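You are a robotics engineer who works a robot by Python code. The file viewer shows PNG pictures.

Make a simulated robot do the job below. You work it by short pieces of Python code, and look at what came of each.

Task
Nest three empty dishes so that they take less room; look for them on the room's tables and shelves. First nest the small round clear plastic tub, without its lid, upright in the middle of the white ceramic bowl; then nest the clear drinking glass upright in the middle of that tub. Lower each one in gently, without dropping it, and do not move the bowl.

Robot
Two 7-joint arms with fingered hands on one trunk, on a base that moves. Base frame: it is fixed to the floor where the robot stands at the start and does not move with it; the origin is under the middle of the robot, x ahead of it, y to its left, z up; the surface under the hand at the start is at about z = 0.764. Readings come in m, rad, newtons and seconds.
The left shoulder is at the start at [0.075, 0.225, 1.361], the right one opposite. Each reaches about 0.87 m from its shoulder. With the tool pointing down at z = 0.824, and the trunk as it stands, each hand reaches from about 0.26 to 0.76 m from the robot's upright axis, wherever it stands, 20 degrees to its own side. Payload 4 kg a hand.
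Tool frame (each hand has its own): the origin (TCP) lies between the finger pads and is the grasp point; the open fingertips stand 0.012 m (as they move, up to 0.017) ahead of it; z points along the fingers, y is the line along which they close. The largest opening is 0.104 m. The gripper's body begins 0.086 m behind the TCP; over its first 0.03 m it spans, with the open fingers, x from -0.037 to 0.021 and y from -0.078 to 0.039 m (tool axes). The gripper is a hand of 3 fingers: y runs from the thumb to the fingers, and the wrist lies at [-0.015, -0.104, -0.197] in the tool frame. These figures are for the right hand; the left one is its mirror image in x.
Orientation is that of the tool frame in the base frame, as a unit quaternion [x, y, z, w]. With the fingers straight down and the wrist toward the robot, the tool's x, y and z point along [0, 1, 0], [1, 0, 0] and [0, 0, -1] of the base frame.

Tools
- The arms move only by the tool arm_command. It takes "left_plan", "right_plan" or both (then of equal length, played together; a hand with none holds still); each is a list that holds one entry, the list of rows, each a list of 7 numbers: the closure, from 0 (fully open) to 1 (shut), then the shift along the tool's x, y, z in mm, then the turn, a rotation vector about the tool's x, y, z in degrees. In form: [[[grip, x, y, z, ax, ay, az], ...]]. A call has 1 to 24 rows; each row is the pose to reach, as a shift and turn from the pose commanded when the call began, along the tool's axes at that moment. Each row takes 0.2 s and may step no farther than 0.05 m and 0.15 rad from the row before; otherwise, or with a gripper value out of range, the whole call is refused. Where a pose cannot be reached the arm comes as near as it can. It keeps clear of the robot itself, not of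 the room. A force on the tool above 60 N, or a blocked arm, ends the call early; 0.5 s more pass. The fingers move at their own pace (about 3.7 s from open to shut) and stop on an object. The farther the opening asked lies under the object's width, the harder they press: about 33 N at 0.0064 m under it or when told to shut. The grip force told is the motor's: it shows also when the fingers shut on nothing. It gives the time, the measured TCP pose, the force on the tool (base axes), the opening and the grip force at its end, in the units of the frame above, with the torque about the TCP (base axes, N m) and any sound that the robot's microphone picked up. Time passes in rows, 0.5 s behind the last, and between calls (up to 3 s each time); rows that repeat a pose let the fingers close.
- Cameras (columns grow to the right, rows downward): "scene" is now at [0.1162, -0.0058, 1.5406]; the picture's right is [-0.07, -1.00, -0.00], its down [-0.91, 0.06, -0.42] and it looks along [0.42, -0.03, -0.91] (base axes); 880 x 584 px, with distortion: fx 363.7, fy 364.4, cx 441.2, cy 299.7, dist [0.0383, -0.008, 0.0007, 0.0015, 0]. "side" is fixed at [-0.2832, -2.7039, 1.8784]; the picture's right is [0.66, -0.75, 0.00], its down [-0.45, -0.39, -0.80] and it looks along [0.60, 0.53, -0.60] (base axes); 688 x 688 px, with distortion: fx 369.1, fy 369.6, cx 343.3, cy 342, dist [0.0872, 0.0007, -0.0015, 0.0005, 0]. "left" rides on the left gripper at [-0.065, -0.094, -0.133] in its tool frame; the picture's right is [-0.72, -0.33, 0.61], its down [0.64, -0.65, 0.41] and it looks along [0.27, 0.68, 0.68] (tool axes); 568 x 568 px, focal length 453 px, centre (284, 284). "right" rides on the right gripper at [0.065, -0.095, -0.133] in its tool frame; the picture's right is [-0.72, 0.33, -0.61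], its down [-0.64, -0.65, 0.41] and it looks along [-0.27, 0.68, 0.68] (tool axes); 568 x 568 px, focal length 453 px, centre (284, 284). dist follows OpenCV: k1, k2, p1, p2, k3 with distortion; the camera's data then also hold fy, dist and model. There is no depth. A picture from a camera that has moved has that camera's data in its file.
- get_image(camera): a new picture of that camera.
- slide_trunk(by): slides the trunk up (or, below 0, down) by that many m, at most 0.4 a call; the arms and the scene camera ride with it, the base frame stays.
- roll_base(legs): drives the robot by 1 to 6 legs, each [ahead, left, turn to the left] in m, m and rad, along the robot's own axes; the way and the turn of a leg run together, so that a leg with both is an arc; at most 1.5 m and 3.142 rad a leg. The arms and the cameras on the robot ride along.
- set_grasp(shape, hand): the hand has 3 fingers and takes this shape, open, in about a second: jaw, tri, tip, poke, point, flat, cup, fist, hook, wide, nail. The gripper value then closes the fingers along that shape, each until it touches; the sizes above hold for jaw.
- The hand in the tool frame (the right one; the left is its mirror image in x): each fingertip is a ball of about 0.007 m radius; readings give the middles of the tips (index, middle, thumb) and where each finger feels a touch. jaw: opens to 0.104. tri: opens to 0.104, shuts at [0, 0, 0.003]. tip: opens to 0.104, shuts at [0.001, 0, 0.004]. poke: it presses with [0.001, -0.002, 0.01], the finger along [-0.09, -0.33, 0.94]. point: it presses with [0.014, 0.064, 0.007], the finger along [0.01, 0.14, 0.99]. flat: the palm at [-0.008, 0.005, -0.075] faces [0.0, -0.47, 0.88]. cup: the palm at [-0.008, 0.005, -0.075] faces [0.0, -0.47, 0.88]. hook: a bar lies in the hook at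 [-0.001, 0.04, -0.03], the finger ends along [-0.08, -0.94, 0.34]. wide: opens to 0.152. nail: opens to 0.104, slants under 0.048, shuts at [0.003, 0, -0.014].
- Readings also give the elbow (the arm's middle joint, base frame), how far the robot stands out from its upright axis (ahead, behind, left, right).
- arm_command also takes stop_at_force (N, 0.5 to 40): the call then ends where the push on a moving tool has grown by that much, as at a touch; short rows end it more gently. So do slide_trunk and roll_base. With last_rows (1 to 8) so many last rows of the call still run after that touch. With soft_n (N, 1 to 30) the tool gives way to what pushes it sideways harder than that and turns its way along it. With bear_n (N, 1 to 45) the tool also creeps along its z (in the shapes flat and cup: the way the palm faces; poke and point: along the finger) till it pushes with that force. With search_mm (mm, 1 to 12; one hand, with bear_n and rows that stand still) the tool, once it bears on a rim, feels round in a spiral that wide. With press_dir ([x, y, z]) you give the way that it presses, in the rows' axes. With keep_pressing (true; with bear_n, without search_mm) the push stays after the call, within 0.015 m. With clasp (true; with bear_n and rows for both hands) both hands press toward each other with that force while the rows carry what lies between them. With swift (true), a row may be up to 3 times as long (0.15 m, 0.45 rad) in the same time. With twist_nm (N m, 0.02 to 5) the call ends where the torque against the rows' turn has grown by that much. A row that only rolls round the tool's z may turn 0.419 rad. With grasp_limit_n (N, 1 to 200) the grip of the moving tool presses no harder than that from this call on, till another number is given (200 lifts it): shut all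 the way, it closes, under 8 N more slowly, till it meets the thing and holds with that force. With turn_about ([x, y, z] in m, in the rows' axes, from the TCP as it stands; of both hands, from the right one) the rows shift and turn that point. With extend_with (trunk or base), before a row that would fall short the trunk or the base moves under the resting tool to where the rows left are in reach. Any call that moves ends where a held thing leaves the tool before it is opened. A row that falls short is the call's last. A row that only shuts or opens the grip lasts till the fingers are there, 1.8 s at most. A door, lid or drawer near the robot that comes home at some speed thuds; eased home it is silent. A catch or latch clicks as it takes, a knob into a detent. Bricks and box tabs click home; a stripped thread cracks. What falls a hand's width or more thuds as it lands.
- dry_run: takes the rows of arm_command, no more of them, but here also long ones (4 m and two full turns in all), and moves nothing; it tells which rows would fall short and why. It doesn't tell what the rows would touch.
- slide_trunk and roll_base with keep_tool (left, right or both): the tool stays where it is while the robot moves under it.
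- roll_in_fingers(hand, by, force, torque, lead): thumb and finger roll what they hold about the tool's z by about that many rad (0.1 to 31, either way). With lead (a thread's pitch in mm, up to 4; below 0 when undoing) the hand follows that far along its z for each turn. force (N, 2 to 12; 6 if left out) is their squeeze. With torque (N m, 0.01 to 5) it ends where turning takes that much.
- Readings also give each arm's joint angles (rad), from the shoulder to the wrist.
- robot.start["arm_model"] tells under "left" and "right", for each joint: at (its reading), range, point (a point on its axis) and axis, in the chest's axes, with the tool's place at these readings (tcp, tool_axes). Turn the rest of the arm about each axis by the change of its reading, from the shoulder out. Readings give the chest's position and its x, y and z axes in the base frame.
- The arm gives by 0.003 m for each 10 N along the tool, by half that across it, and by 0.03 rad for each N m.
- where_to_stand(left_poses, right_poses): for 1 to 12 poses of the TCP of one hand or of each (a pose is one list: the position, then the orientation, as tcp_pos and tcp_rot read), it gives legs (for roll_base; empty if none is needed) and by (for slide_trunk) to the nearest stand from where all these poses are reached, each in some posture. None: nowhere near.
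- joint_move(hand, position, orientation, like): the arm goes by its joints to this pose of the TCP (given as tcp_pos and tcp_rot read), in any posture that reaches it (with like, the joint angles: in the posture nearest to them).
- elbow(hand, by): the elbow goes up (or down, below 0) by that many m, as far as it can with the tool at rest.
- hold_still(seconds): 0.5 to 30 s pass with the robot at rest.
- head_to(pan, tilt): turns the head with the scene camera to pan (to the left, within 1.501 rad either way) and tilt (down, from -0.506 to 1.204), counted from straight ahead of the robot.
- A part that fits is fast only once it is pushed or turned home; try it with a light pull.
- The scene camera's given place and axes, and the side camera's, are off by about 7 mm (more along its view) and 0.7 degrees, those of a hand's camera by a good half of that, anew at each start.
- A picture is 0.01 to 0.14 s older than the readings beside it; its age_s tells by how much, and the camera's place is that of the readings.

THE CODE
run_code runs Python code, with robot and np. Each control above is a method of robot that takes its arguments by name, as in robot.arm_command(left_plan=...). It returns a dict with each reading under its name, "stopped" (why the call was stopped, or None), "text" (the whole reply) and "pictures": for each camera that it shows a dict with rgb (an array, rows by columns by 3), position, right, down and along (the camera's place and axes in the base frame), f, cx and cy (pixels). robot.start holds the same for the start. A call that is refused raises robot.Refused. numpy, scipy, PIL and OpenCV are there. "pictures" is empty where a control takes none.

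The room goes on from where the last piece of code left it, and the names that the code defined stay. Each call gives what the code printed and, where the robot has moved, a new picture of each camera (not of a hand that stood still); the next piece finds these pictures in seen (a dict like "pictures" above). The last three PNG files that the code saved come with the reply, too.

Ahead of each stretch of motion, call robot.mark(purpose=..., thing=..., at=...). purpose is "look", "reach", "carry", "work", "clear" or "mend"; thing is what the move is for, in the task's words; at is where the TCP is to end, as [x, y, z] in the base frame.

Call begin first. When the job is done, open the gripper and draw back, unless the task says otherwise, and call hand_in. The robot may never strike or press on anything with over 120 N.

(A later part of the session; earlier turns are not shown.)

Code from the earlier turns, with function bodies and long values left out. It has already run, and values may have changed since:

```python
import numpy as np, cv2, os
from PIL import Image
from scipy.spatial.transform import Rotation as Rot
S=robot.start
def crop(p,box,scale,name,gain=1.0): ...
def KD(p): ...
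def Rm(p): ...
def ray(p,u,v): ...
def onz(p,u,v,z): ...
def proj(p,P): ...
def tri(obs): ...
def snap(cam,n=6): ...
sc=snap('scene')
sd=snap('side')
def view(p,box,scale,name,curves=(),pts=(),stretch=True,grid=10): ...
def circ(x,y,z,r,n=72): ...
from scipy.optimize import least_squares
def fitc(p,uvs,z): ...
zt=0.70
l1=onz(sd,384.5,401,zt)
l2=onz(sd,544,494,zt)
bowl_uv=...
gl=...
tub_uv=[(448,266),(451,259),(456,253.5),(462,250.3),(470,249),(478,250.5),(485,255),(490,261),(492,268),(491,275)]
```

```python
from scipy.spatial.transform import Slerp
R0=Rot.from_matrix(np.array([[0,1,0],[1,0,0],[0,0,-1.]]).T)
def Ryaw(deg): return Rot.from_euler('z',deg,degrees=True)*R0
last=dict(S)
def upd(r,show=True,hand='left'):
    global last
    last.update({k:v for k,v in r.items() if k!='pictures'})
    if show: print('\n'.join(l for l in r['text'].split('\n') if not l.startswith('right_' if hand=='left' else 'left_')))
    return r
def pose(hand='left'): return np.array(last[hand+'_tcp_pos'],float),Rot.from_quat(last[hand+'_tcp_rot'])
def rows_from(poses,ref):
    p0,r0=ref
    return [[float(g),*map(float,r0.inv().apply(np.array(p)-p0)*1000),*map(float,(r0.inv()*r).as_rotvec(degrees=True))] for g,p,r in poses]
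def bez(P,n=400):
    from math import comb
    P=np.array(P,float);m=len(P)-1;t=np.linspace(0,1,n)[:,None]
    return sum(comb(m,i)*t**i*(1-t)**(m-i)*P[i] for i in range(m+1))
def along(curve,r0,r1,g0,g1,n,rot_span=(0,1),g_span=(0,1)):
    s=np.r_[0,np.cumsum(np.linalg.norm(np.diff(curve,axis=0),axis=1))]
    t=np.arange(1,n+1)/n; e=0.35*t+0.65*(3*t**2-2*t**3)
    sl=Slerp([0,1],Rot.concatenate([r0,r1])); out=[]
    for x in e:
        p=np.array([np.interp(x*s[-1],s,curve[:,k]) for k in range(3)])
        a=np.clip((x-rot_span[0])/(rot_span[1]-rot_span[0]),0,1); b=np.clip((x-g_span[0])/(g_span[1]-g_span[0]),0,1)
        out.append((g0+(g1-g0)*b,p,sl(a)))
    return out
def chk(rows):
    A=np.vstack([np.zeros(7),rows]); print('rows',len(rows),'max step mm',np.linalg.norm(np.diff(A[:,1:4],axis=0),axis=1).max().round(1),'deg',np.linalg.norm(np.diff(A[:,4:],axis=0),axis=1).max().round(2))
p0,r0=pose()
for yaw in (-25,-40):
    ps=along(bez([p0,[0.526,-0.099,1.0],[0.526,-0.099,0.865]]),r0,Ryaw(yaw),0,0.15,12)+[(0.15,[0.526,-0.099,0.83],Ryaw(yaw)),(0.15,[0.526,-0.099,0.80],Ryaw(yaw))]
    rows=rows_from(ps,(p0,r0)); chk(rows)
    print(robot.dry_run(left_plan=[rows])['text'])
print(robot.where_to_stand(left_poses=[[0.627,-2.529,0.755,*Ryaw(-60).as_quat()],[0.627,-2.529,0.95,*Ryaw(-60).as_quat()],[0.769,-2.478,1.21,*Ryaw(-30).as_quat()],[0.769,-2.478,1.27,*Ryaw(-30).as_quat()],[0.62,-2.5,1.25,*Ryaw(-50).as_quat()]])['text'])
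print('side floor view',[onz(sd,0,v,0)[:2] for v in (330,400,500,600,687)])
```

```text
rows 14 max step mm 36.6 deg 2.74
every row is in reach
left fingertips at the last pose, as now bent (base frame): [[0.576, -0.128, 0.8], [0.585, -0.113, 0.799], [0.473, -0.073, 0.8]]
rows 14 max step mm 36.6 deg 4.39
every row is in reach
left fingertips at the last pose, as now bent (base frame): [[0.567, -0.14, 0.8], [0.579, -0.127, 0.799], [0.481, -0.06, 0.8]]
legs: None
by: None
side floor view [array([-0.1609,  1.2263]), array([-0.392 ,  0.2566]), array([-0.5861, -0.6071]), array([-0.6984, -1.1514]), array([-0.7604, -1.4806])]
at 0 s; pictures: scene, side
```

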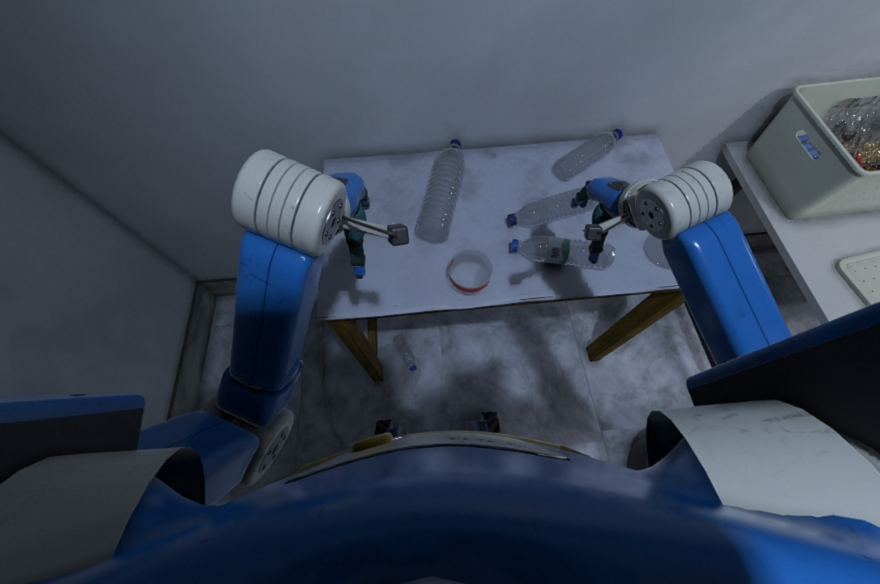

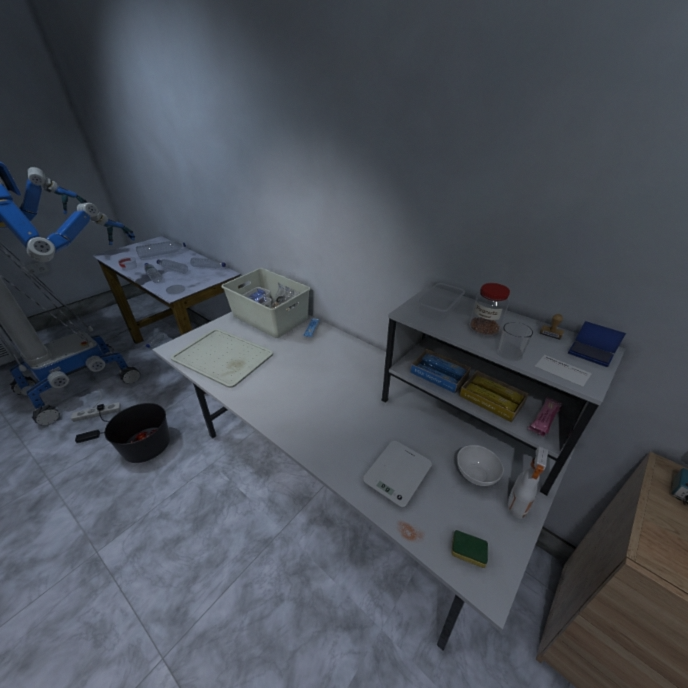

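```python
AM=S['arm_model']
def fk(q,hand='left'):
    m=AM[hand]; R=np.eye(3); t=np.zeros(3); pts=[]
    for i in range(7):
        a=np.array(m['axis'][i]); a=a/np.linalg.norm(a); p=np.array(m['point'][i])
        pts.append(R@p+t)
        Ri=cv2.Rodrigues(a*(q[i]-m['at'][i]))[0]
        t=R@(p-Ri@p)+t; R=R@Ri
    return R@np.array(m['tcp'])+t,R@np.array(m['tool_axes']).T,np.array(pts)
def ik(p,r,base=(0,0,0),cz=1.36,hand='left',q0=None,tries=6):
    m=AM[hand]; lo,hi=np.array(m['range']).T
    Rb=Rot.from_euler('z',base[2]); c=np.array([base[0],base[1],cz])
    pl=Rb.inv().apply(np.array(p)-c); Rl=(Rb.inv()*r).as_matrix()
    mid=(lo+hi)/2
    def f(q):
        P,R,_=fk(q,hand)
        return np.r_[(P-pl)*10,cv2.Rodrigues(R@Rl.T)[0].ravel()*2,0.02*((q-mid)/(hi-lo)*2)**3]
    best=None; rs=np.random.RandomState(0)
    for k in range(tries):
        qi=np.clip((np.array(m['at']) if q0 is None else np.array(q0))+(rs.randn(7)*0.6 if k else 0),lo+.02,hi-.02)
        s=least_squares(f,qi,bounds=(lo,hi),max_nfev=80)
        if best is None or s.cost<best.cost: best=s
        if np.linalg.norm(best.fun[:6])<0.01: break
    pts=Rb.apply(fk(best.x,hand)[2])+c
    return best.x.round(2),round(float(np.linalg.norm(best.fun[:6])),3),pts[3].round(2),pts[5].round(2)
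for base in [(0.03,-2.52,0),(0.03,-2.45,0),(-0.03,-2.5,0)]:
  for cz in (1.30,1.36,1.5):
    print(base,cz)
    for n,p,y in [('bowl',[0.627,-2.529,0.755],-55),('above',[0.627,-2.529,0.92],-55),('glass',[0.769,-2.478,1.21],-30),('out',[0.62,-2.5,1.24],-45)]:
        print('  ',n,*ik(p,Ryaw(y),base,cz,tries=2))
```

```text
(0.03, -2.52, 0) 1.3
   bowl [ 0.67  0.2  -0.78  0.89  0.96 -0.7  -0.53] 0.0 [ 0.32 -2.28  1.06] [ 0.58 -2.43  0.95]
   above [ 0.76  0.43 -0.79  1.43  0.92 -1.03 -0.14] 0.0 [ 0.35 -2.21  1.1 ] [ 0.58 -2.43  1.12]
   glass [ 1.35  0.45 -0.6   1.03  0.99 -1.37  0.12] 0.0 [ 0.43 -2.25  1.28] [ 0.69 -2.41  1.41]
   out [ 1.42  0.85 -0.93  1.69  1.43 -1.27  0.36] 0.0 [ 0.4  -2.15  1.34] [ 0.56 -2.42  1.44]
(0.03, -2.52, 0) 1.36
   bowl [ 0.8   0.04 -0.95  0.39  1.49 -0.48 -0.98] 0.001 [ 0.34 -2.34  1.15] [ 0.58 -2.43  0.95]
   above [ 0.65  0.3  -0.68  1.28  0.82 -0.99 -0.31] 0.0 [ 0.32 -2.24  1.13] [ 0.58 -2.43  1.12]
   glass [ 1.27  0.47 -0.69  1.07  1.01 -1.26  0.15] 0.0 [ 0.43 -2.24  1.32] [ 0.69 -2.41  1.41]
   out [ 1.35  0.86 -1.01  1.74  1.35 -1.16  0.38] 0.0 [ 0.4  -2.14  1.38] [ 0.56 -2.42  1.44]
(0.03, -2.52, 0) 1.5
   bowl [ 0.7  -0.05 -1.24  0.19  2.29 -0.19 -1.62] 0.874 [ 0.31 -2.36  1.26] [ 0.5  -2.43  1.01]
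   above [ 0.78  0.18 -1.06  0.67  1.31 -0.5  -0.64] 0.0 [ 0.34 -2.29  1.28] [ 0.58 -2.43  1.12]
   glass [ 1.08  0.39 -0.73  1.    0.89 -1.04  0.1 ] 0.0 [ 0.41 -2.25  1.39] [ 0.69 -2.41  1.41]
   out [ 0.9   0.63 -0.78  1.71  0.95 -1.21  0.24] 0.0 [ 0.37 -2.16  1.36] [ 0.56 -2.42  1.44]
(0.03, -2.45, 0) 1.3
   bowl [ 0.88  0.1  -1.16  0.69  1.19 -0.51 -0.36] 0.0 [ 0.36 -2.26  1.1 ] [ 0.58 -2.43  0.95]
   above [ 0.91  0.34 -0.96  1.31  0.92 -0.94  0.01] 0.0 [ 0.38 -2.18  1.13] [ 0.58 -2.43  1.12]
   glass [ 1.52  0.39 -0.88  0.89  1.16 -1.23  0.23] 0.0 [ 0.44 -2.22  1.32] [ 0.69 -2.41  1.41]
   out [ 1.43  0.62 -0.86  1.59  1.27 -1.37  0.42] 0.0 [ 0.43 -2.15  1.32] [ 0.56 -2.42  1.44]
(0.03, -2.45, 0) 1.36
   bowl [ 0.9  -0.13 -1.28  0.19  1.85 -0.36 -0.99] 0.134 [ 0.34 -2.33  1.16] [ 0.56 -2.43  0.96]
   above [ 0.64  0.01 -0.48  1.14  0.56 -1.06 -0.4 ] 0.0 [ 0.31 -2.26  1.12] [ 0.58 -2.43  1.12]
   glass [ 1.39  0.36 -0.84  0.94  1.05 -1.18  0.24] 0.0 [ 0.44 -2.22  1.34] [ 0.69 -2.41  1.41]
   out [ 1.3   0.59 -0.86  1.64  1.16 -1.32  0.42] 0.001 [ 0.42 -2.14  1.33] [ 0.56 -2.42  1.44]
(0.03, -2.45, 0) 1.5
   bowl [ 0.71 -0.14 -1.26  0.19  2.1  -0.12 -1.4 ] 1.042 [ 0.3  -2.32  1.26] [ 0.49 -2.41  1.02]
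   above [ 0.9  -0.1  -1.06  0.27  1.52 -0.45 -0.86] 0.004 [ 0.35 -2.32  1.31] [ 0.58 -2.43  1.12]
   glass [ 1.21  0.28 -0.89  0.85  0.95 -0.96  0.2 ] 0.0 [ 0.42 -2.23  1.41] [ 0.69 -2.41  1.41]
   out [ 1.05  0.52 -0.94  1.62  0.93 -1.15  0.38] 0.0 [ 0.4  -2.14  1.39] [ 0.56 -2.42  1.44]
(-0.03, -2.5, 0) 1.3
   bowl [ 1.   -0.02 -1.07  0.19  1.75 -0.53 -1.04] 0.092 [ 0.31 -2.35  1.13] [ 0.57 -2.43  0.96]
   above [ 0.94  0.32 -0.84  1.07  1.07 -0.93 -0.29] 0.0 [ 0.33 -2.24  1.14] [ 0.58 -2.43  1.12]
   glass [ 1.66  0.14 -0.03  0.2   0.53 -1.16 -0.3 ] 0.03 [ 0.37 -2.35  1.36] [ 0.68 -2.41  1.41]
   out [ 1.43  0.66 -0.85  1.39  1.35 -1.32  0.19] 0.0 [ 0.37 -2.18  1.32] [ 0.56 -2.42  1.44]
(-0.03, -2.5, 0) 1.36
   bowl [ 0.91 -0.04 -1.08  0.19  1.8  -0.39 -1.14] 0.39 [ 0.29 -2.35  1.17] [ 0.53 -2.43  0.97]
   above [ 0.92  0.26 -0.9   0.89  1.13 -0.79 -0.41] 0.0 [ 0.32 -2.26  1.19] [ 0.58 -2.43  1.12]
   glass [ 1.57  0.22 -0.82  0.3   1.25 -1.04 -0.21] 0.002 [ 0.38 -2.33  1.39] [ 0.69 -2.41  1.41]
   out [ 1.28  0.61 -0.8   1.44  1.22 -1.29  0.18] 0.0 [ 0.36 -2.18  1.33] [ 0.56 -2.42  1.44]
(-0.03, -2.5, 0) 1.5
   bowl [ 0.74 -0.07 -1.08  0.19  2.   -0.17 -1.47] 1.269 [ 0.26 -2.35  1.27] [ 0.46 -2.42  1.03]
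   above [ 0.95 -0.03 -1.15  0.19  1.85 -0.44 -1.1 ] 0.259 [ 0.3  -2.35  1.32] [ 0.55 -2.43  1.13]
   glass [ 1.39  0.11 -0.67  0.19  1.1  -0.81 -0.32] 0.064 [ 0.37 -2.34  1.46] [ 0.68 -2.41  1.41]
   out [ 1.    0.5  -0.77  1.41  0.99 -1.16  0.1 ] 0.0 [ 0.34 -2.19  1.38] [ 0.56 -2.42  1.44]
at 0 s; pictures: none, as the robot has not moved
```

```python
robot.mark(purpose='reach',thing='small round clear plastic tub',at=[0.526,-0.099,0.803])
r=upd(robot.set_grasp(shape='wide',hand='left'))
p0,r0=pose()
YT=-35
ps=along(bez([p0,[0.51,-0.075,1.03],[0.526,-0.099,0.94],[0.526,-0.099,0.86]]),r0,Ryaw(YT),0,0.15,11,rot_span=(0,0.85))
rows=rows_from(ps,(p0,r0)); chk(rows)
r=upd(robot.arm_command(left_plan=[rows]))
L1=snap('left'); sc1=snap('scene')
view(L1,(0,0,568,568),1.8,'a.png',curves=[circ(0.526,-0.099,0.811,0.0503),circ(0.526,-0.099,0.765,0.045)],grid=50)
```

```text
time_s: 0.9
left_tcp_pos: [0.4321, 0.0877, 1.1025]
left_tcp_rot: [0.707, 0.707, 0.0, -0.001]
left_contact_force: [-0.8, -0.3, 0.2]
left_torque: [-0.02, 0.04, 0.0]
left_width: 0.1452
left_gripper_force: 0.0
left_shape: wide
left_fingertips: [[-0.006, 0.0805, -0.013], [0.0109, 0.0804, -0.0102], [0.0, -0.0811, -0.0127]]
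left_joint angles: [0.237, 0.113, -0.449, 2.409, -0.126, -1.997, 0.464]
left_elbow: [0.1748, 0.244, 1.0527]
trunk travel left (down, up): [-0.775, 0.165]
robot x, y, heading: [0.0003, 0.0004, 0.001]
stands out: [0.56, 0.305, 0.315, 0.489]
chest position: [0.0021, -0.0021, 1.3603]
chest axes: [[1.0, 0.0, -0.0016], [0.0, 1.0, 0.001], [0.0016, -0.001, 1.0]]
head pan, tilt: [-0.066, 1.138]
rows 11 max step mm 41.2 deg 4.95
time_s: 4.4
left_tcp_pos: [0.5258, -0.0976, 0.8632]
left_tcp_rot: [0.887, 0.463, 0.0, -0.003]
left_contact_force: [-0.2, -0.7, -0.5]
left_torque: [0.0, 0.0, 0.0]
left_width: 0.1294
left_gripper_force: 0.0
left_shape: wide
left_fingertips: [[-0.0067, 0.0712, -0.0054], [0.0112, 0.0718, -0.0042], [0.0001, -0.072, -0.0061]]
left_joint angles: [0.545, 0.157, -0.929, 1.361, 0.251, -0.955, 0.469]
left_elbow: [0.2586, 0.2339, 1.0947]
left joints allow a turn about the tool's z of: [1.571, -0.698]
trunk travel left (down, up): [-0.775, 0.165]
robot x, y, heading: [0.0003, 0.0004, 0.001]
stands out: [0.607, 0.305, 0.308, 0.489]
chest position: [0.0025, -0.0025, 1.3606]
chest axes: [[1.0, 0.0, -0.0019], [0.0, 1.0, 0.0012], [0.0019, -0.0012, 1.0]]
head pan, tilt: [-0.066, 1.138]
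at 4 s; pictures: scene, left, side, a.png
```

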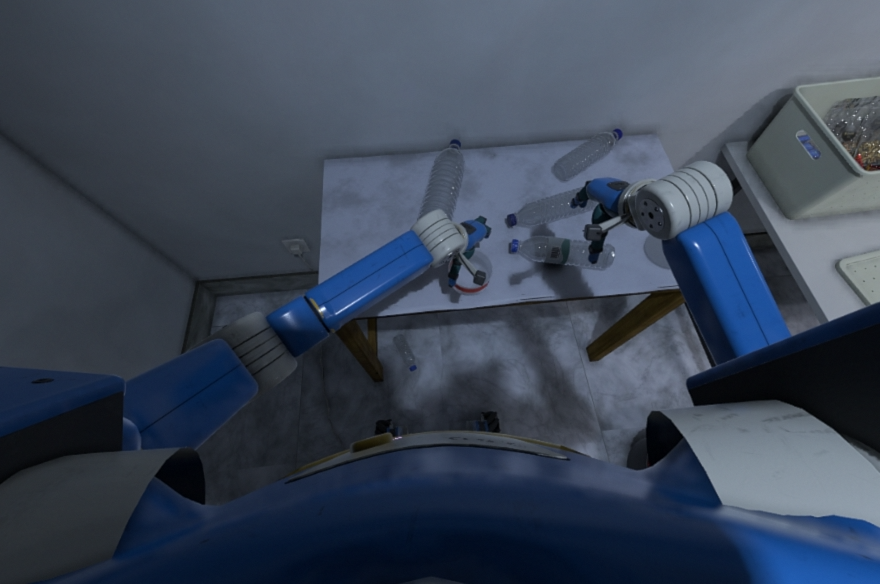

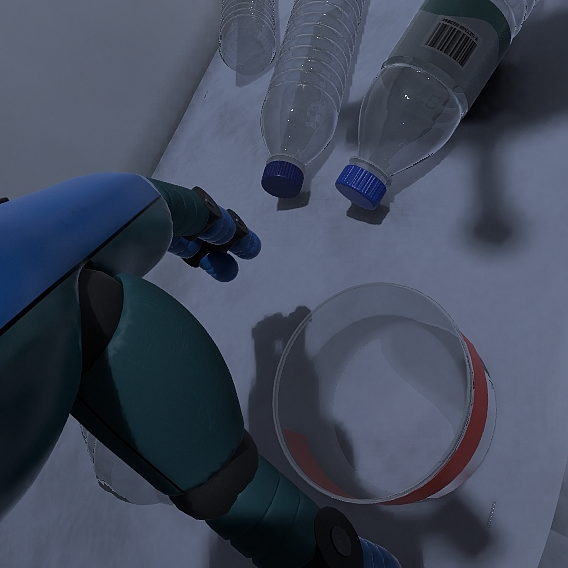

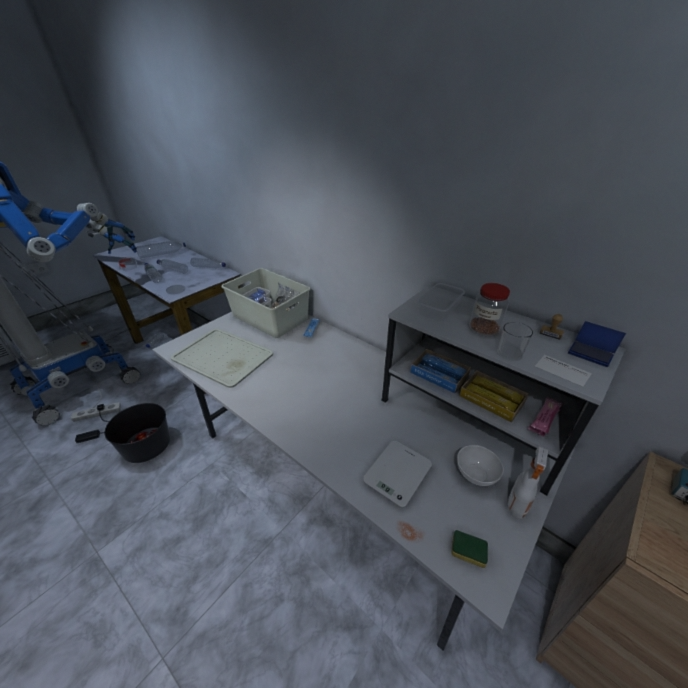

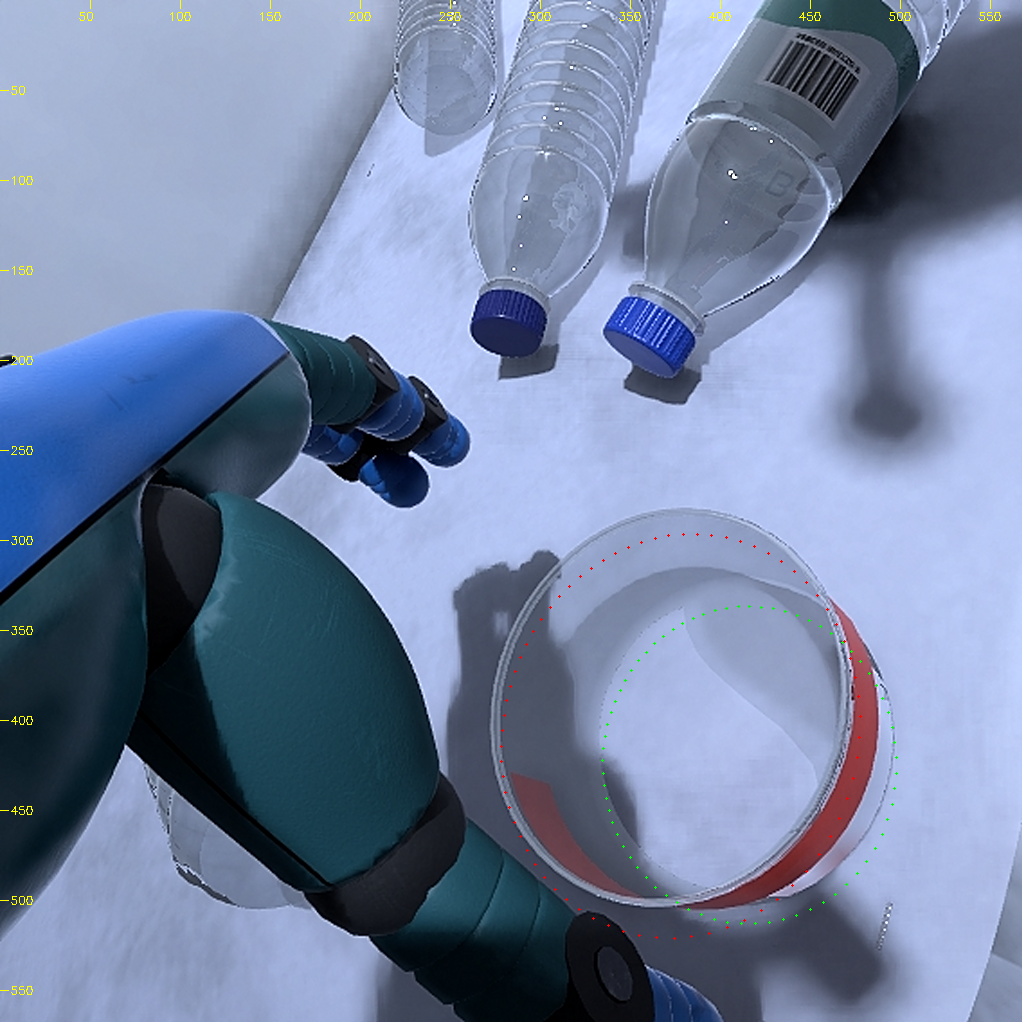

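```python
def tips_world(st,hand='left'):
    p=np.array(st[hand+'_tcp_pos']);r=Rot.from_quat(st[hand+'_tcp_rot']); return p+r.apply(np.array(st[hand+'_fingertips']))
def ball(p,c,rad=0.007,n=30):
    d=c-p['position'];d/=np.linalg.norm(d);a=np.cross(d,[0.3,0.2,1]);a/=np.linalg.norm(a);b=np.cross(d,a)
    t=np.linspace(0,2*np.pi,n,endpoint=False)[:,None]; return c+rad*(a*np.cos(t)+b*np.sin(t))
st1=dict(last)
p0,r0=pose()
print('cam in tool',r0.inv().apply(L1['position']-p0),r0.inv().apply(Rm(L1)))
T=tips_world(st1)
view(L1,(170,190,280,300),8,'a.png',curves=[ball(L1,t) for t in T])
L0=S['pictures']['left']
view(L0,(190,210,300,320),8,'b.png',curves=[ball(L0,t) for t in tips_world(S)])
view(sc1,(420,200,530,310),9,'c.png',curves=[ball(sc1,t,n=12) for t in T])
```

```text
cam in tool [-0.0636 -0.096  -0.1324] [[-0.7196 -0.3253  0.6134]
 [ 0.6414 -0.6499  0.4077]
 [ 0.266   0.6868  0.6764]]
at 4 s; pictures: a.png, b.png, c.png
```

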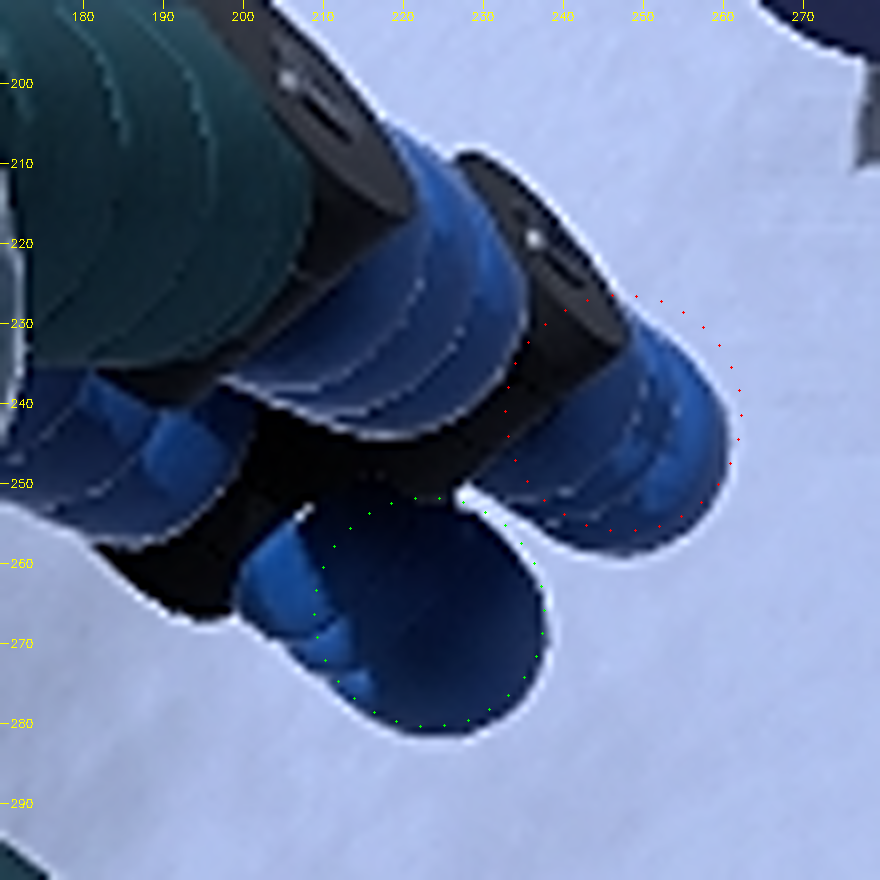

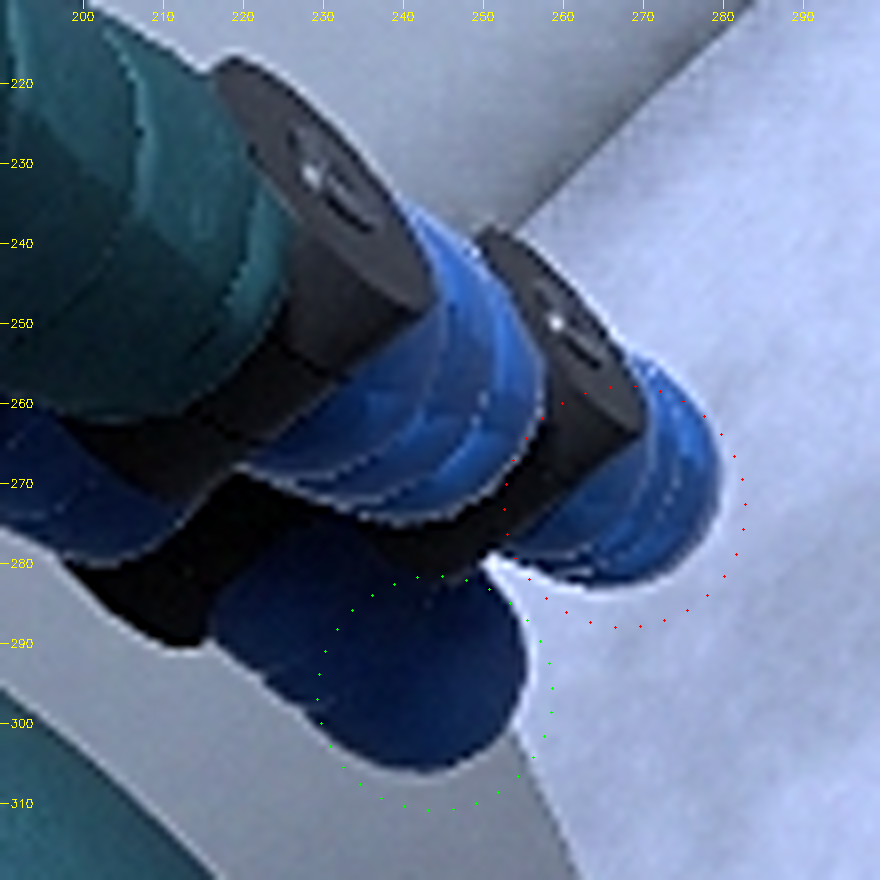

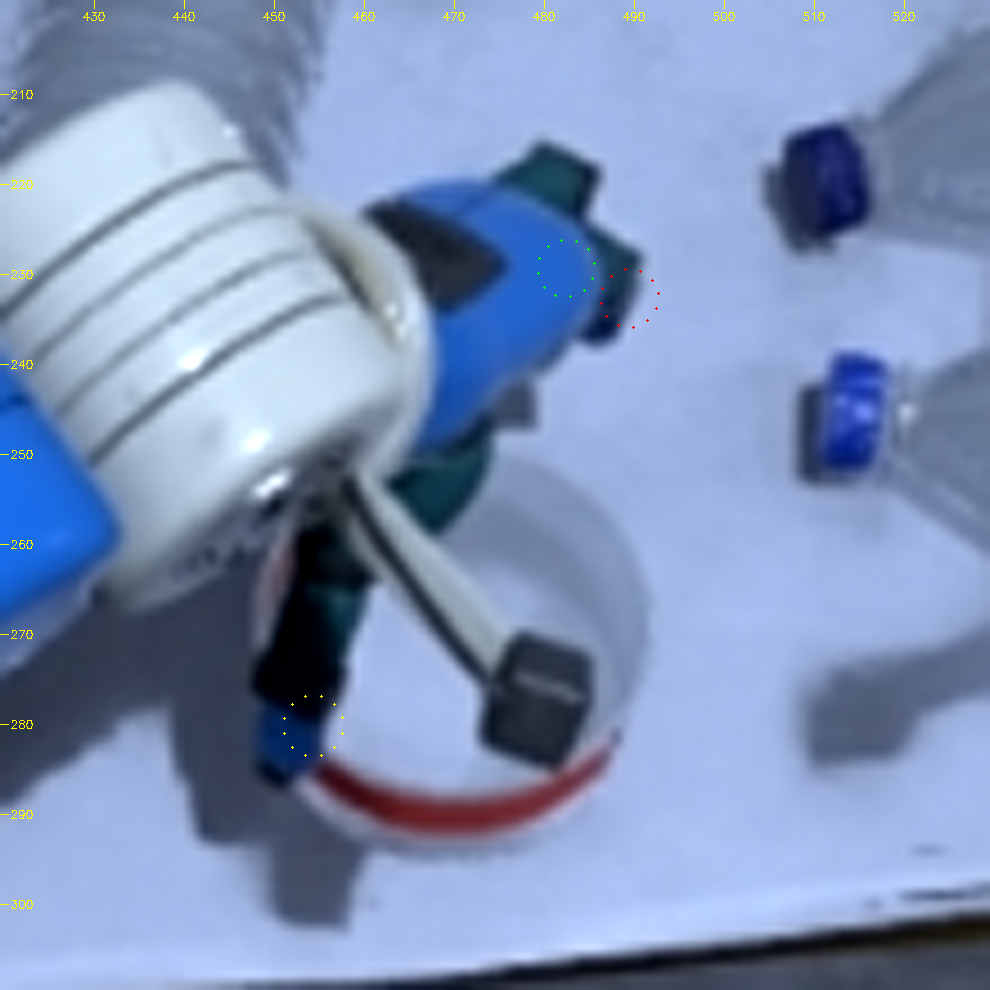

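```python
view(L1,(260,270,510,520),4,'a.png',grid=20)
rim=[(272.7,398),(277,366),(292,331),(316,305),(345,288.5),(380,282),(415,289),(444,308),(462,333),(472,365),(474,395),(466,434),(446,468),(415,494),(380,503.5),(345,501.5),(315,488),(292,465),(277,433)]
for z in (0.805,0.81,0.815,0.82): print(z,fitc(L1,rim,z))
base=[(333,410),(340,378),(358,351),(381,337),(496,405),(491,437),(478,462),(458,484),(338,448),(355,476)]
for z in (0.764,0.766): print(z,fitc(L1,base,z))
for st,p in ((S,L0),(st1,L1),(st1,seen['left'])):
    r_=Rot.from_quat(st['left_tcp_rot']); print(r_.inv().apply(p['position']-np.array(st['left_tcp_pos'])),r_.inv().apply(Rm(p)).ravel())
```

```text
0.805 (array([ 0.5354, -0.1049,  0.054 ]), 0.00079)
0.81 (array([ 0.5322, -0.1047,  0.0526]), 0.00077)
0.815 (array([ 0.5289, -0.1044,  0.0512]), 0.00075)
0.82 (array([ 0.5256, -0.1042,  0.0498]), 0.00073)
0.764 (array([ 0.5299, -0.1033,  0.0454]), 0.00061)
0.766 (array([ 0.5288, -0.1032,  0.0451]), 0.0006)
[-0.0649 -0.092  -0.1327] [-0.7186 -0.3252  0.6147  0.6416 -0.6511  0.4054  0.2683  0.6859  0.6765]
[-0.0636 -0.096  -0.1324] [-0.7196 -0.3253  0.6134  0.6414 -0.6499  0.4077  0.266   0.6868  0.6764]
[-0.0636 -0.096  -0.1324] [-0.7196 -0.3253  0.6134  0.6414 -0.6499  0.4077  0.266   0.6868  0.6764]
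at 4 s; pictures: a.png
```

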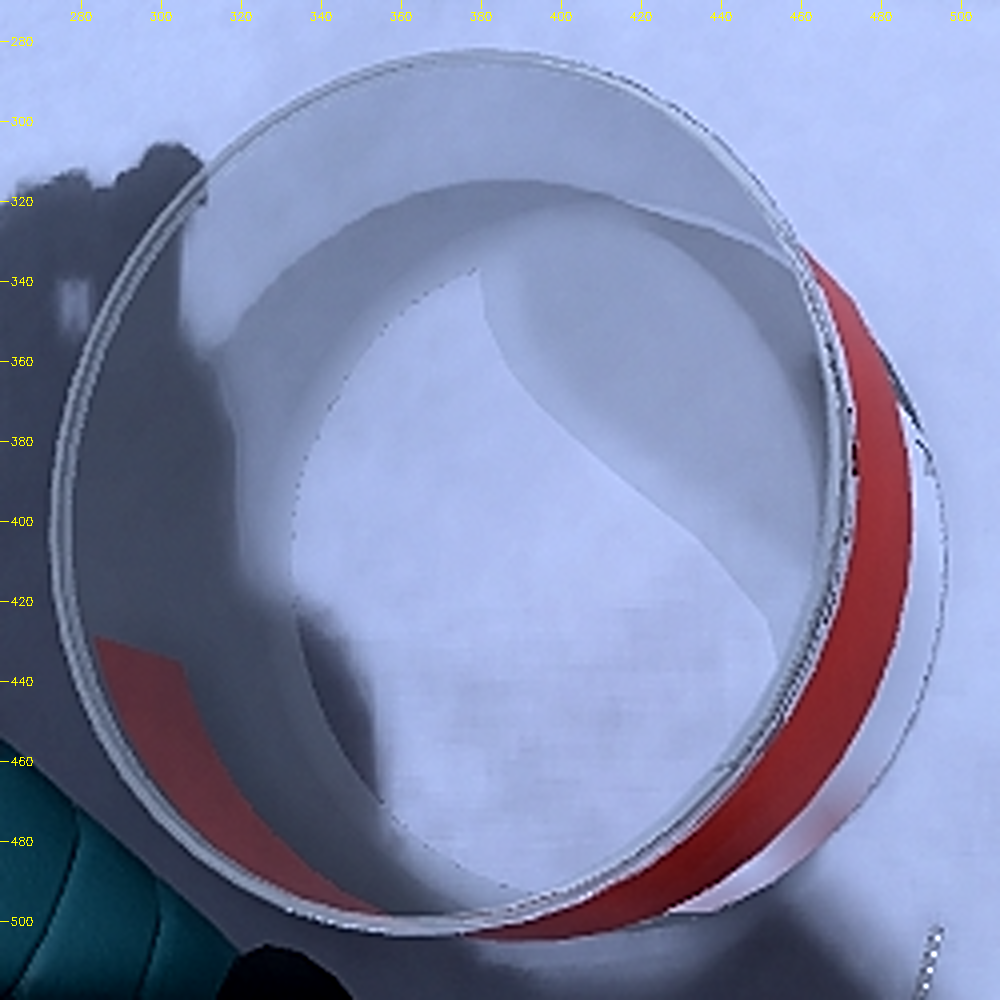

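```python
G=np.array([0.529,-0.1048,0.806])
robot.mark(purpose='reach',thing='small round clear plastic tub',at=G.tolist())
p0,r0=pose()
ps=along(bez([p0,[G[0],G[1],0.845],G]),r0,Ryaw(YT),0.15,0.19,5)
ps+= [(1.0,G,Ryaw(YT))]
rows=rows_from(ps,(p0,r0)); chk(rows)
r=upd(robot.arm_command(left_plan=[rows],grasp_limit_n=6))
L2=snap('left'); st2=dict(last)
view(L2,(150,150,568,568),2.4,'a.png',curves=[ball(L2,t) for t in tips_world(st2)]+[circ(0.529,-0.1044,0.815,0.0512)],grid=20)
```

```text
rows 6 max step mm 15.2 deg 0.1
time_s: 11.3
left_tcp_pos: [0.529, -0.1051, 0.8051]
left_tcp_rot: [0.887, 0.462, -0.001, 0.003]
left_contact_force: [-1.0, -0.1, -0.1]
left_torque: [0.0, 0.0, -0.01]
left_width: 0.053
left_gripper_force: 0.2
left_shape: wide
left_fingertips: [[-0.0059, 0.0542, 0.0038], [0.0106, 0.0041, 0.0033], [-0.0001, -0.0394, 0.0031]]
left_joint angles: [0.541, 0.075, -0.948, 1.115, 0.213, -0.761, 0.461]
left_elbow: [0.2519, 0.2106, 1.0923]
left joints allow a turn about the tool's z of: [1.047, -0.524]
trunk travel left (down, up): [-0.775, 0.165]
robot x, y, heading: [0.0003, 0.0004, 0.001]
stands out: [0.582, 0.305, 0.29, 0.489]
chest position: [0.0026, -0.0025, 1.3588]
chest axes: [[1.0, 0.0, -0.002], [0.0, 1.0, 0.0014], [0.002, -0.0014, 1.0]]
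head pan, tilt: [-0.066, 1.138]
at 12 s; pictures: scene, left, side, a.png
```

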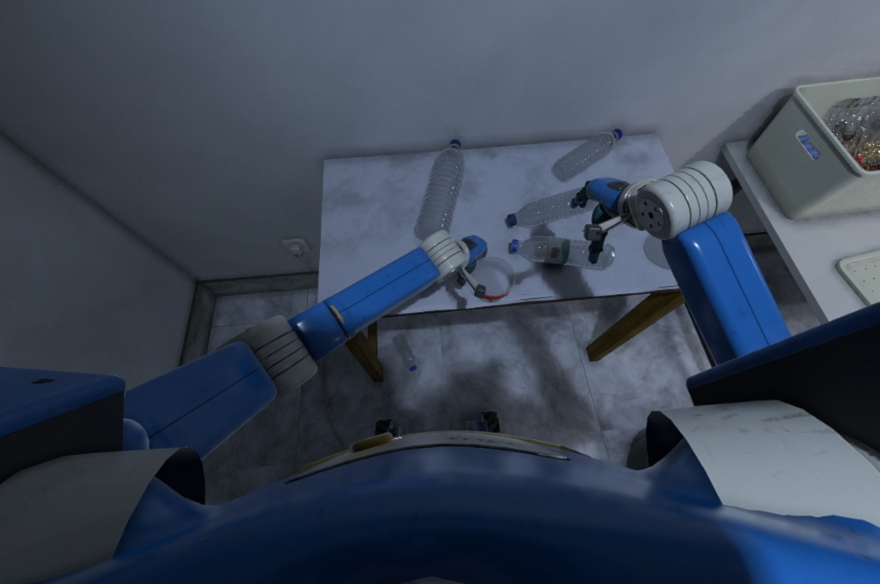

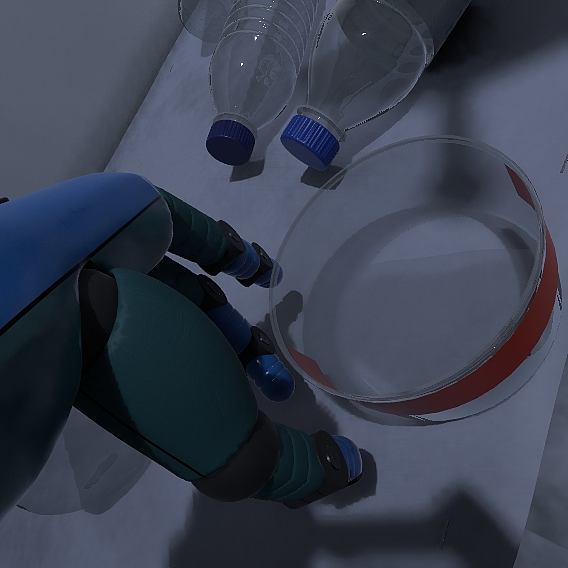

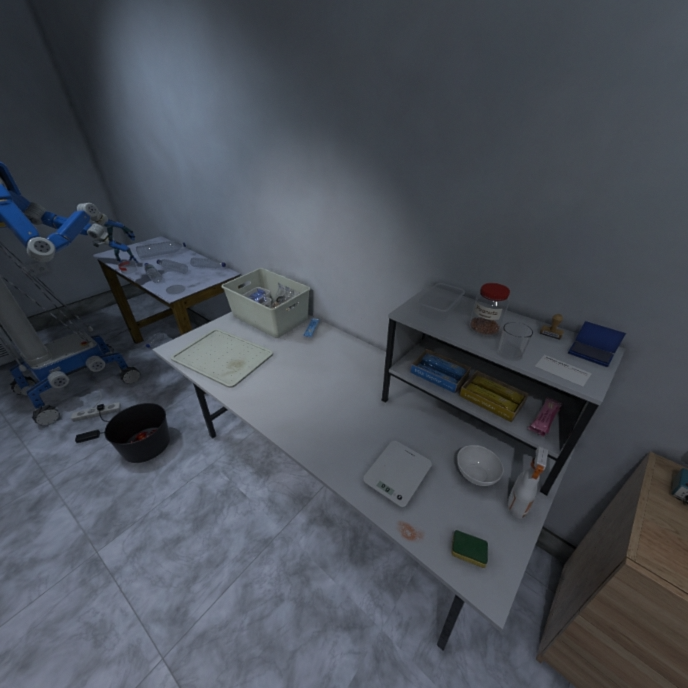

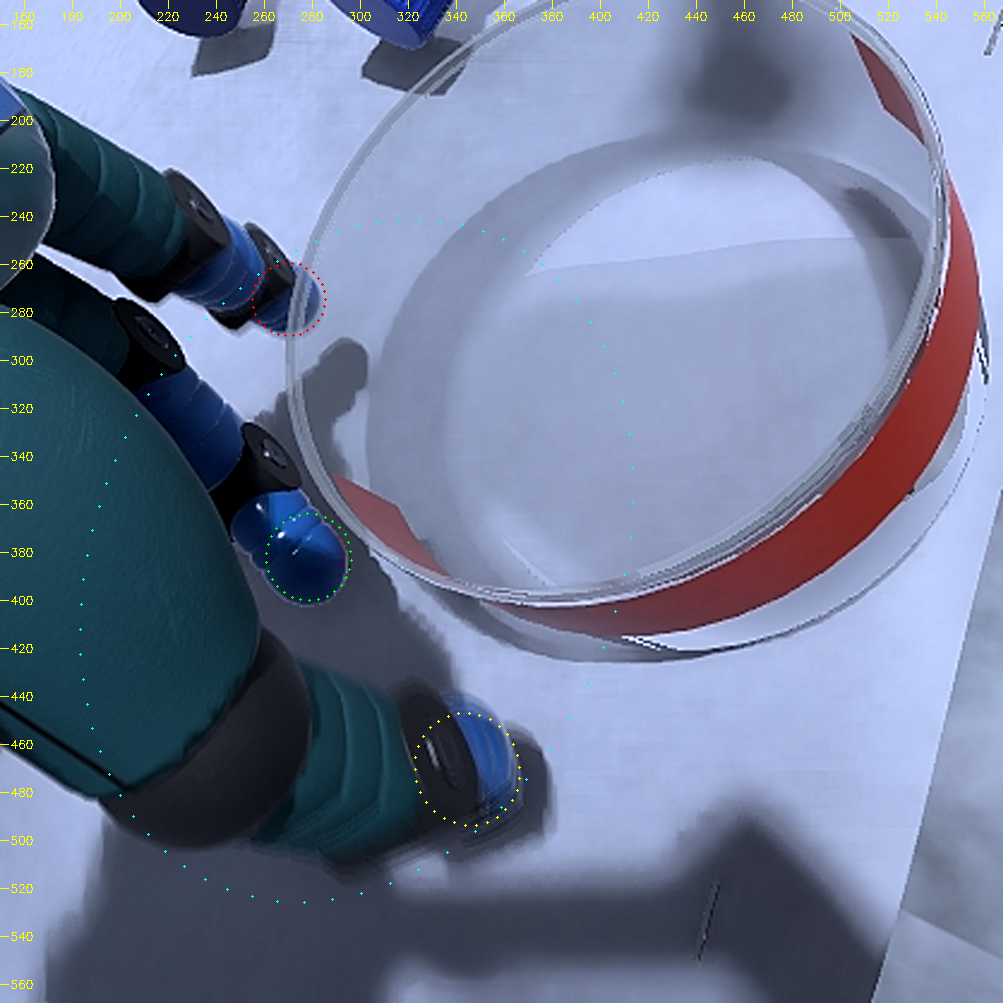

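```python
print(r['stopped']); print([k for k in r.keys()])
print(r['text'][:1500])
rg=r
L3=snap('left'); sc3=snap('scene')
print(robot.get_image(camera='left')['text'])
view(L3,(150,110,568,530),2.4,'a.png',grid=20)
if 'left' in rg['pictures']: view(rg['pictures']['left'],(150,110,568,530),2.4,'b.png',grid=20)
view(sc3,(420,210,540,320),8,'c.png')
```

```text
None
['stopped', 'text', 'time_s', 'left_tcp_pos', 'left_tcp_rot', 'left_contact_force', 'left_torque', 'left_width', 'left_gripper_force', 'left_shape', 'left_fingertips', 'left_joint angles', 'left_elbow', 'right_tcp_pos', 'right_tcp_rot', 'right_contact_force', 'right_torque', 'right_width', 'right_gripper_force', 'right_shape', 'right_fingertips', 'right_joint angles', 'right_elbow', "left joints allow a turn about the tool's z of", 'trunk travel left (down, up)', 'robot x, y, heading', 'stands out', 'chest position', 'chest axes', 'head pan, tilt', 'pictures']
time_s: 11.3
left_tcp_pos: [0.529, -0.1051, 0.8051]
left_tcp_rot: [0.887, 0.462, -0.001, 0.003]
left_contact_force: [-1.0, -0.1, -0.1]
left_torque: [0.0, 0.0, -0.01]
left_width: 0.053
left_gripper_force: 0.2
left_shape: wide
left_fingertips: [[-0.0059, 0.0542, 0.0038], [0.0106, 0.0041, 0.0033], [-0.0001, -0.0394, 0.0031]]
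left_joint angles: [0.541, 0.075, -0.948, 1.115, 0.213, -0.761, 0.461]
left_elbow: [0.2519, 0.2106, 1.0923]
right_tcp_pos: [0.4841, -0.2929, 1.0072]
right_tcp_rot: [0.707, 0.707, 0.0, -0.001]
right_contact_force: [0.1, 0.0, -0.3]
right_torque: [0.02, 0.0, -0.01]
right_width: 0.1034
right_gripper_force: 0.0
right_shape: jaw
right_fingertips: [[0.0056, 0.0576, 0.0032], [-0.0105, 0.0599, 0.0045], [-0.0006, -0.0578, 0.0019]]
right_joint angles: [-0.019, 0.628, -0.073, 2.162, 0.44, -1.386, 0.389]
right_elbow: [0.092, -0.412, 1.0999]
left joints allow a turn about the tool's z of: [1.047, -0.524]
trunk travel left (down, up): [-0.775, 0.165]
robot x, y, heading: [0.0003, 0.0004, 0.001]
stands out: [0.582, 0.305, 0.29, 0.489]
chest position: [0.0026, -0.0025, 1.3588]
chest axes: [[1.0, 0.0, -0.002], [0.0, 1.0, 0.0014], [0.002, -0.0014, 1.0]]
head pan, tilt: [-0.066, 1.138]
taken
at 14 s; pictures: a.png, c.png
```

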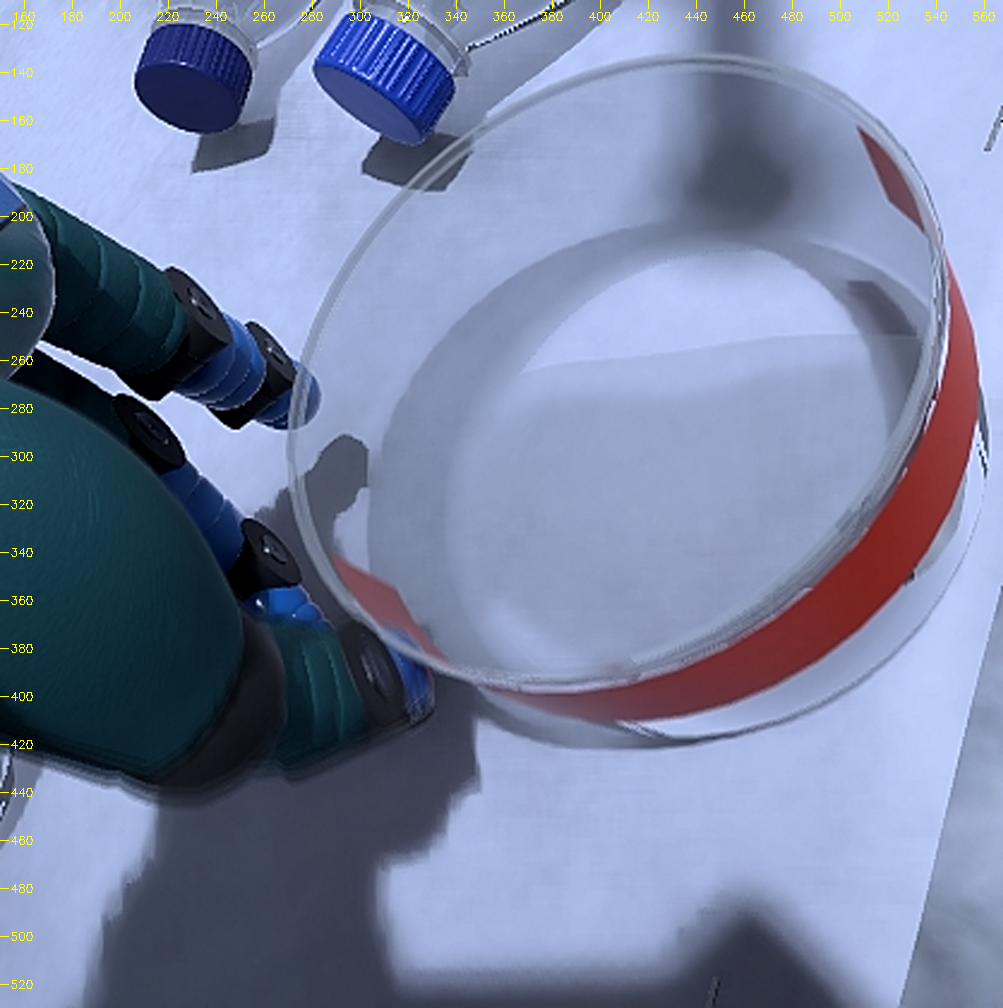

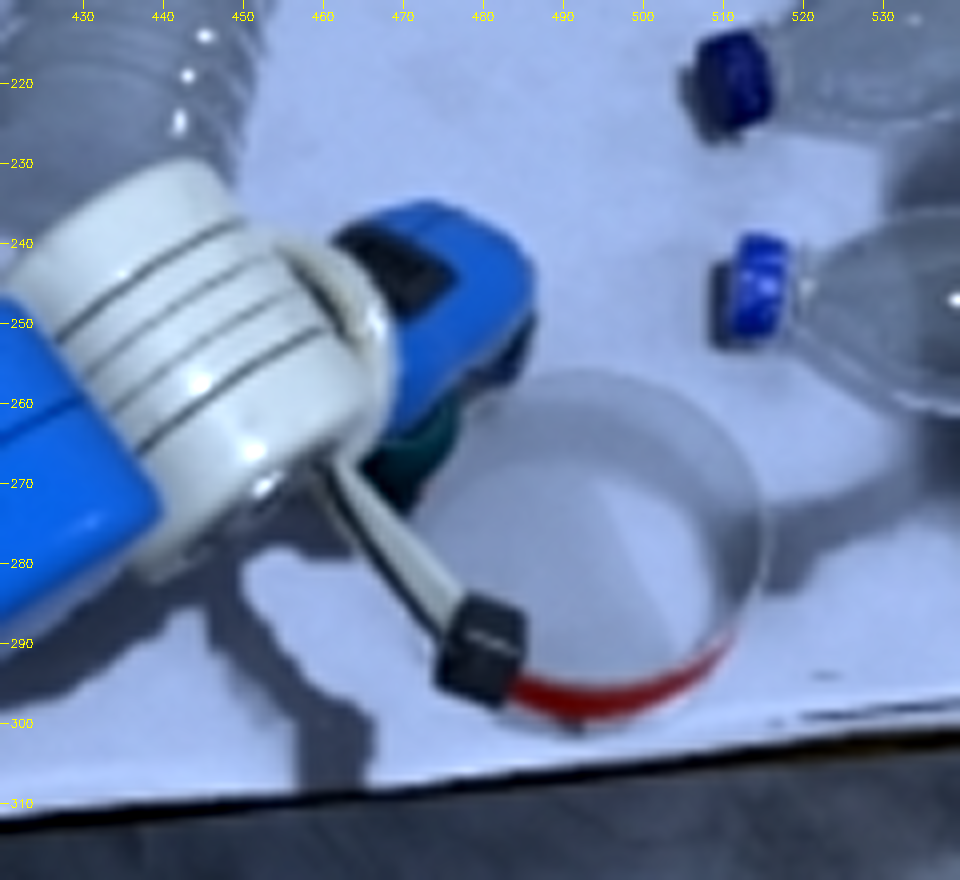

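```python
L4=snap('left'); 
view(L4,(150,110,568,530),2.4,'a.png',grid=20)
rim=[(270,298),(275,260),(293,222),(325,183),(370,151),(410,136),(445,132.5),(480,138),(515,160),(537,195),(545,235),(536,280),(515,320),(480,360),(435,388),(385,399),(340,392),(300,368),(278,335)]
c,_=fitc(L4,rim,0.8145); print(c,_)
p0,r0=pose()
print('tool',r0.inv().apply(np.array([c[0],c[1],0.8145])-p0))
CT=dict(position=np.array([-0.0643,-0.094,-0.1326]),right=np.array([-0.7191,-0.3253,0.614]),down=np.array([0.6415,-0.6505,0.4066]),along=np.array([0.2672,0.6864,0.6765]),f=452.9,cx=284.,cy=284.)
def onx(u,v,x):
    o,d=ray(CT,u,v); return o+d*(x-o[0])/d[0]
print('middle tip',onx(279,383,0.0106),'DIP',onx(263,338,0.003),'PIP',onx(212,288,0.002))
print('thumb IP shut',onx(305,392,-0.009),'at .039',onx(335,468,-0.009), 'at .072',onx(340,540,-0.009))
print('index .054 DIP',onx(260,256,-0.0135),'PIP',onx(232,237,-0.0145),'tip',onx(269,274,-0.006))
print(r0.inv().apply(L4['position']-p0))
```

```text
[ 0.5063 -0.1537  0.0501] 0.00049
tool [-0.0529  0.0093 -0.0091]
middle tip [0.0106 0.0048 0.0042] DIP [ 0.003   0.0174 -0.0083] PIP [ 0.002   0.0314 -0.0329]
thumb IP shut [-0.009  -0.0202 -0.018 ] at .039 [-0.009  -0.0463 -0.0199] at .072 [-0.009  -0.0655 -0.0322]
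index .054 DIP [-0.0135  0.0482 -0.0143] PIP [-0.0145  0.0451 -0.0335] tip [-0.006   0.0558  0.0037]
[-0.0641 -0.0941 -0.1323]
at 17 s; pictures: a.png
```

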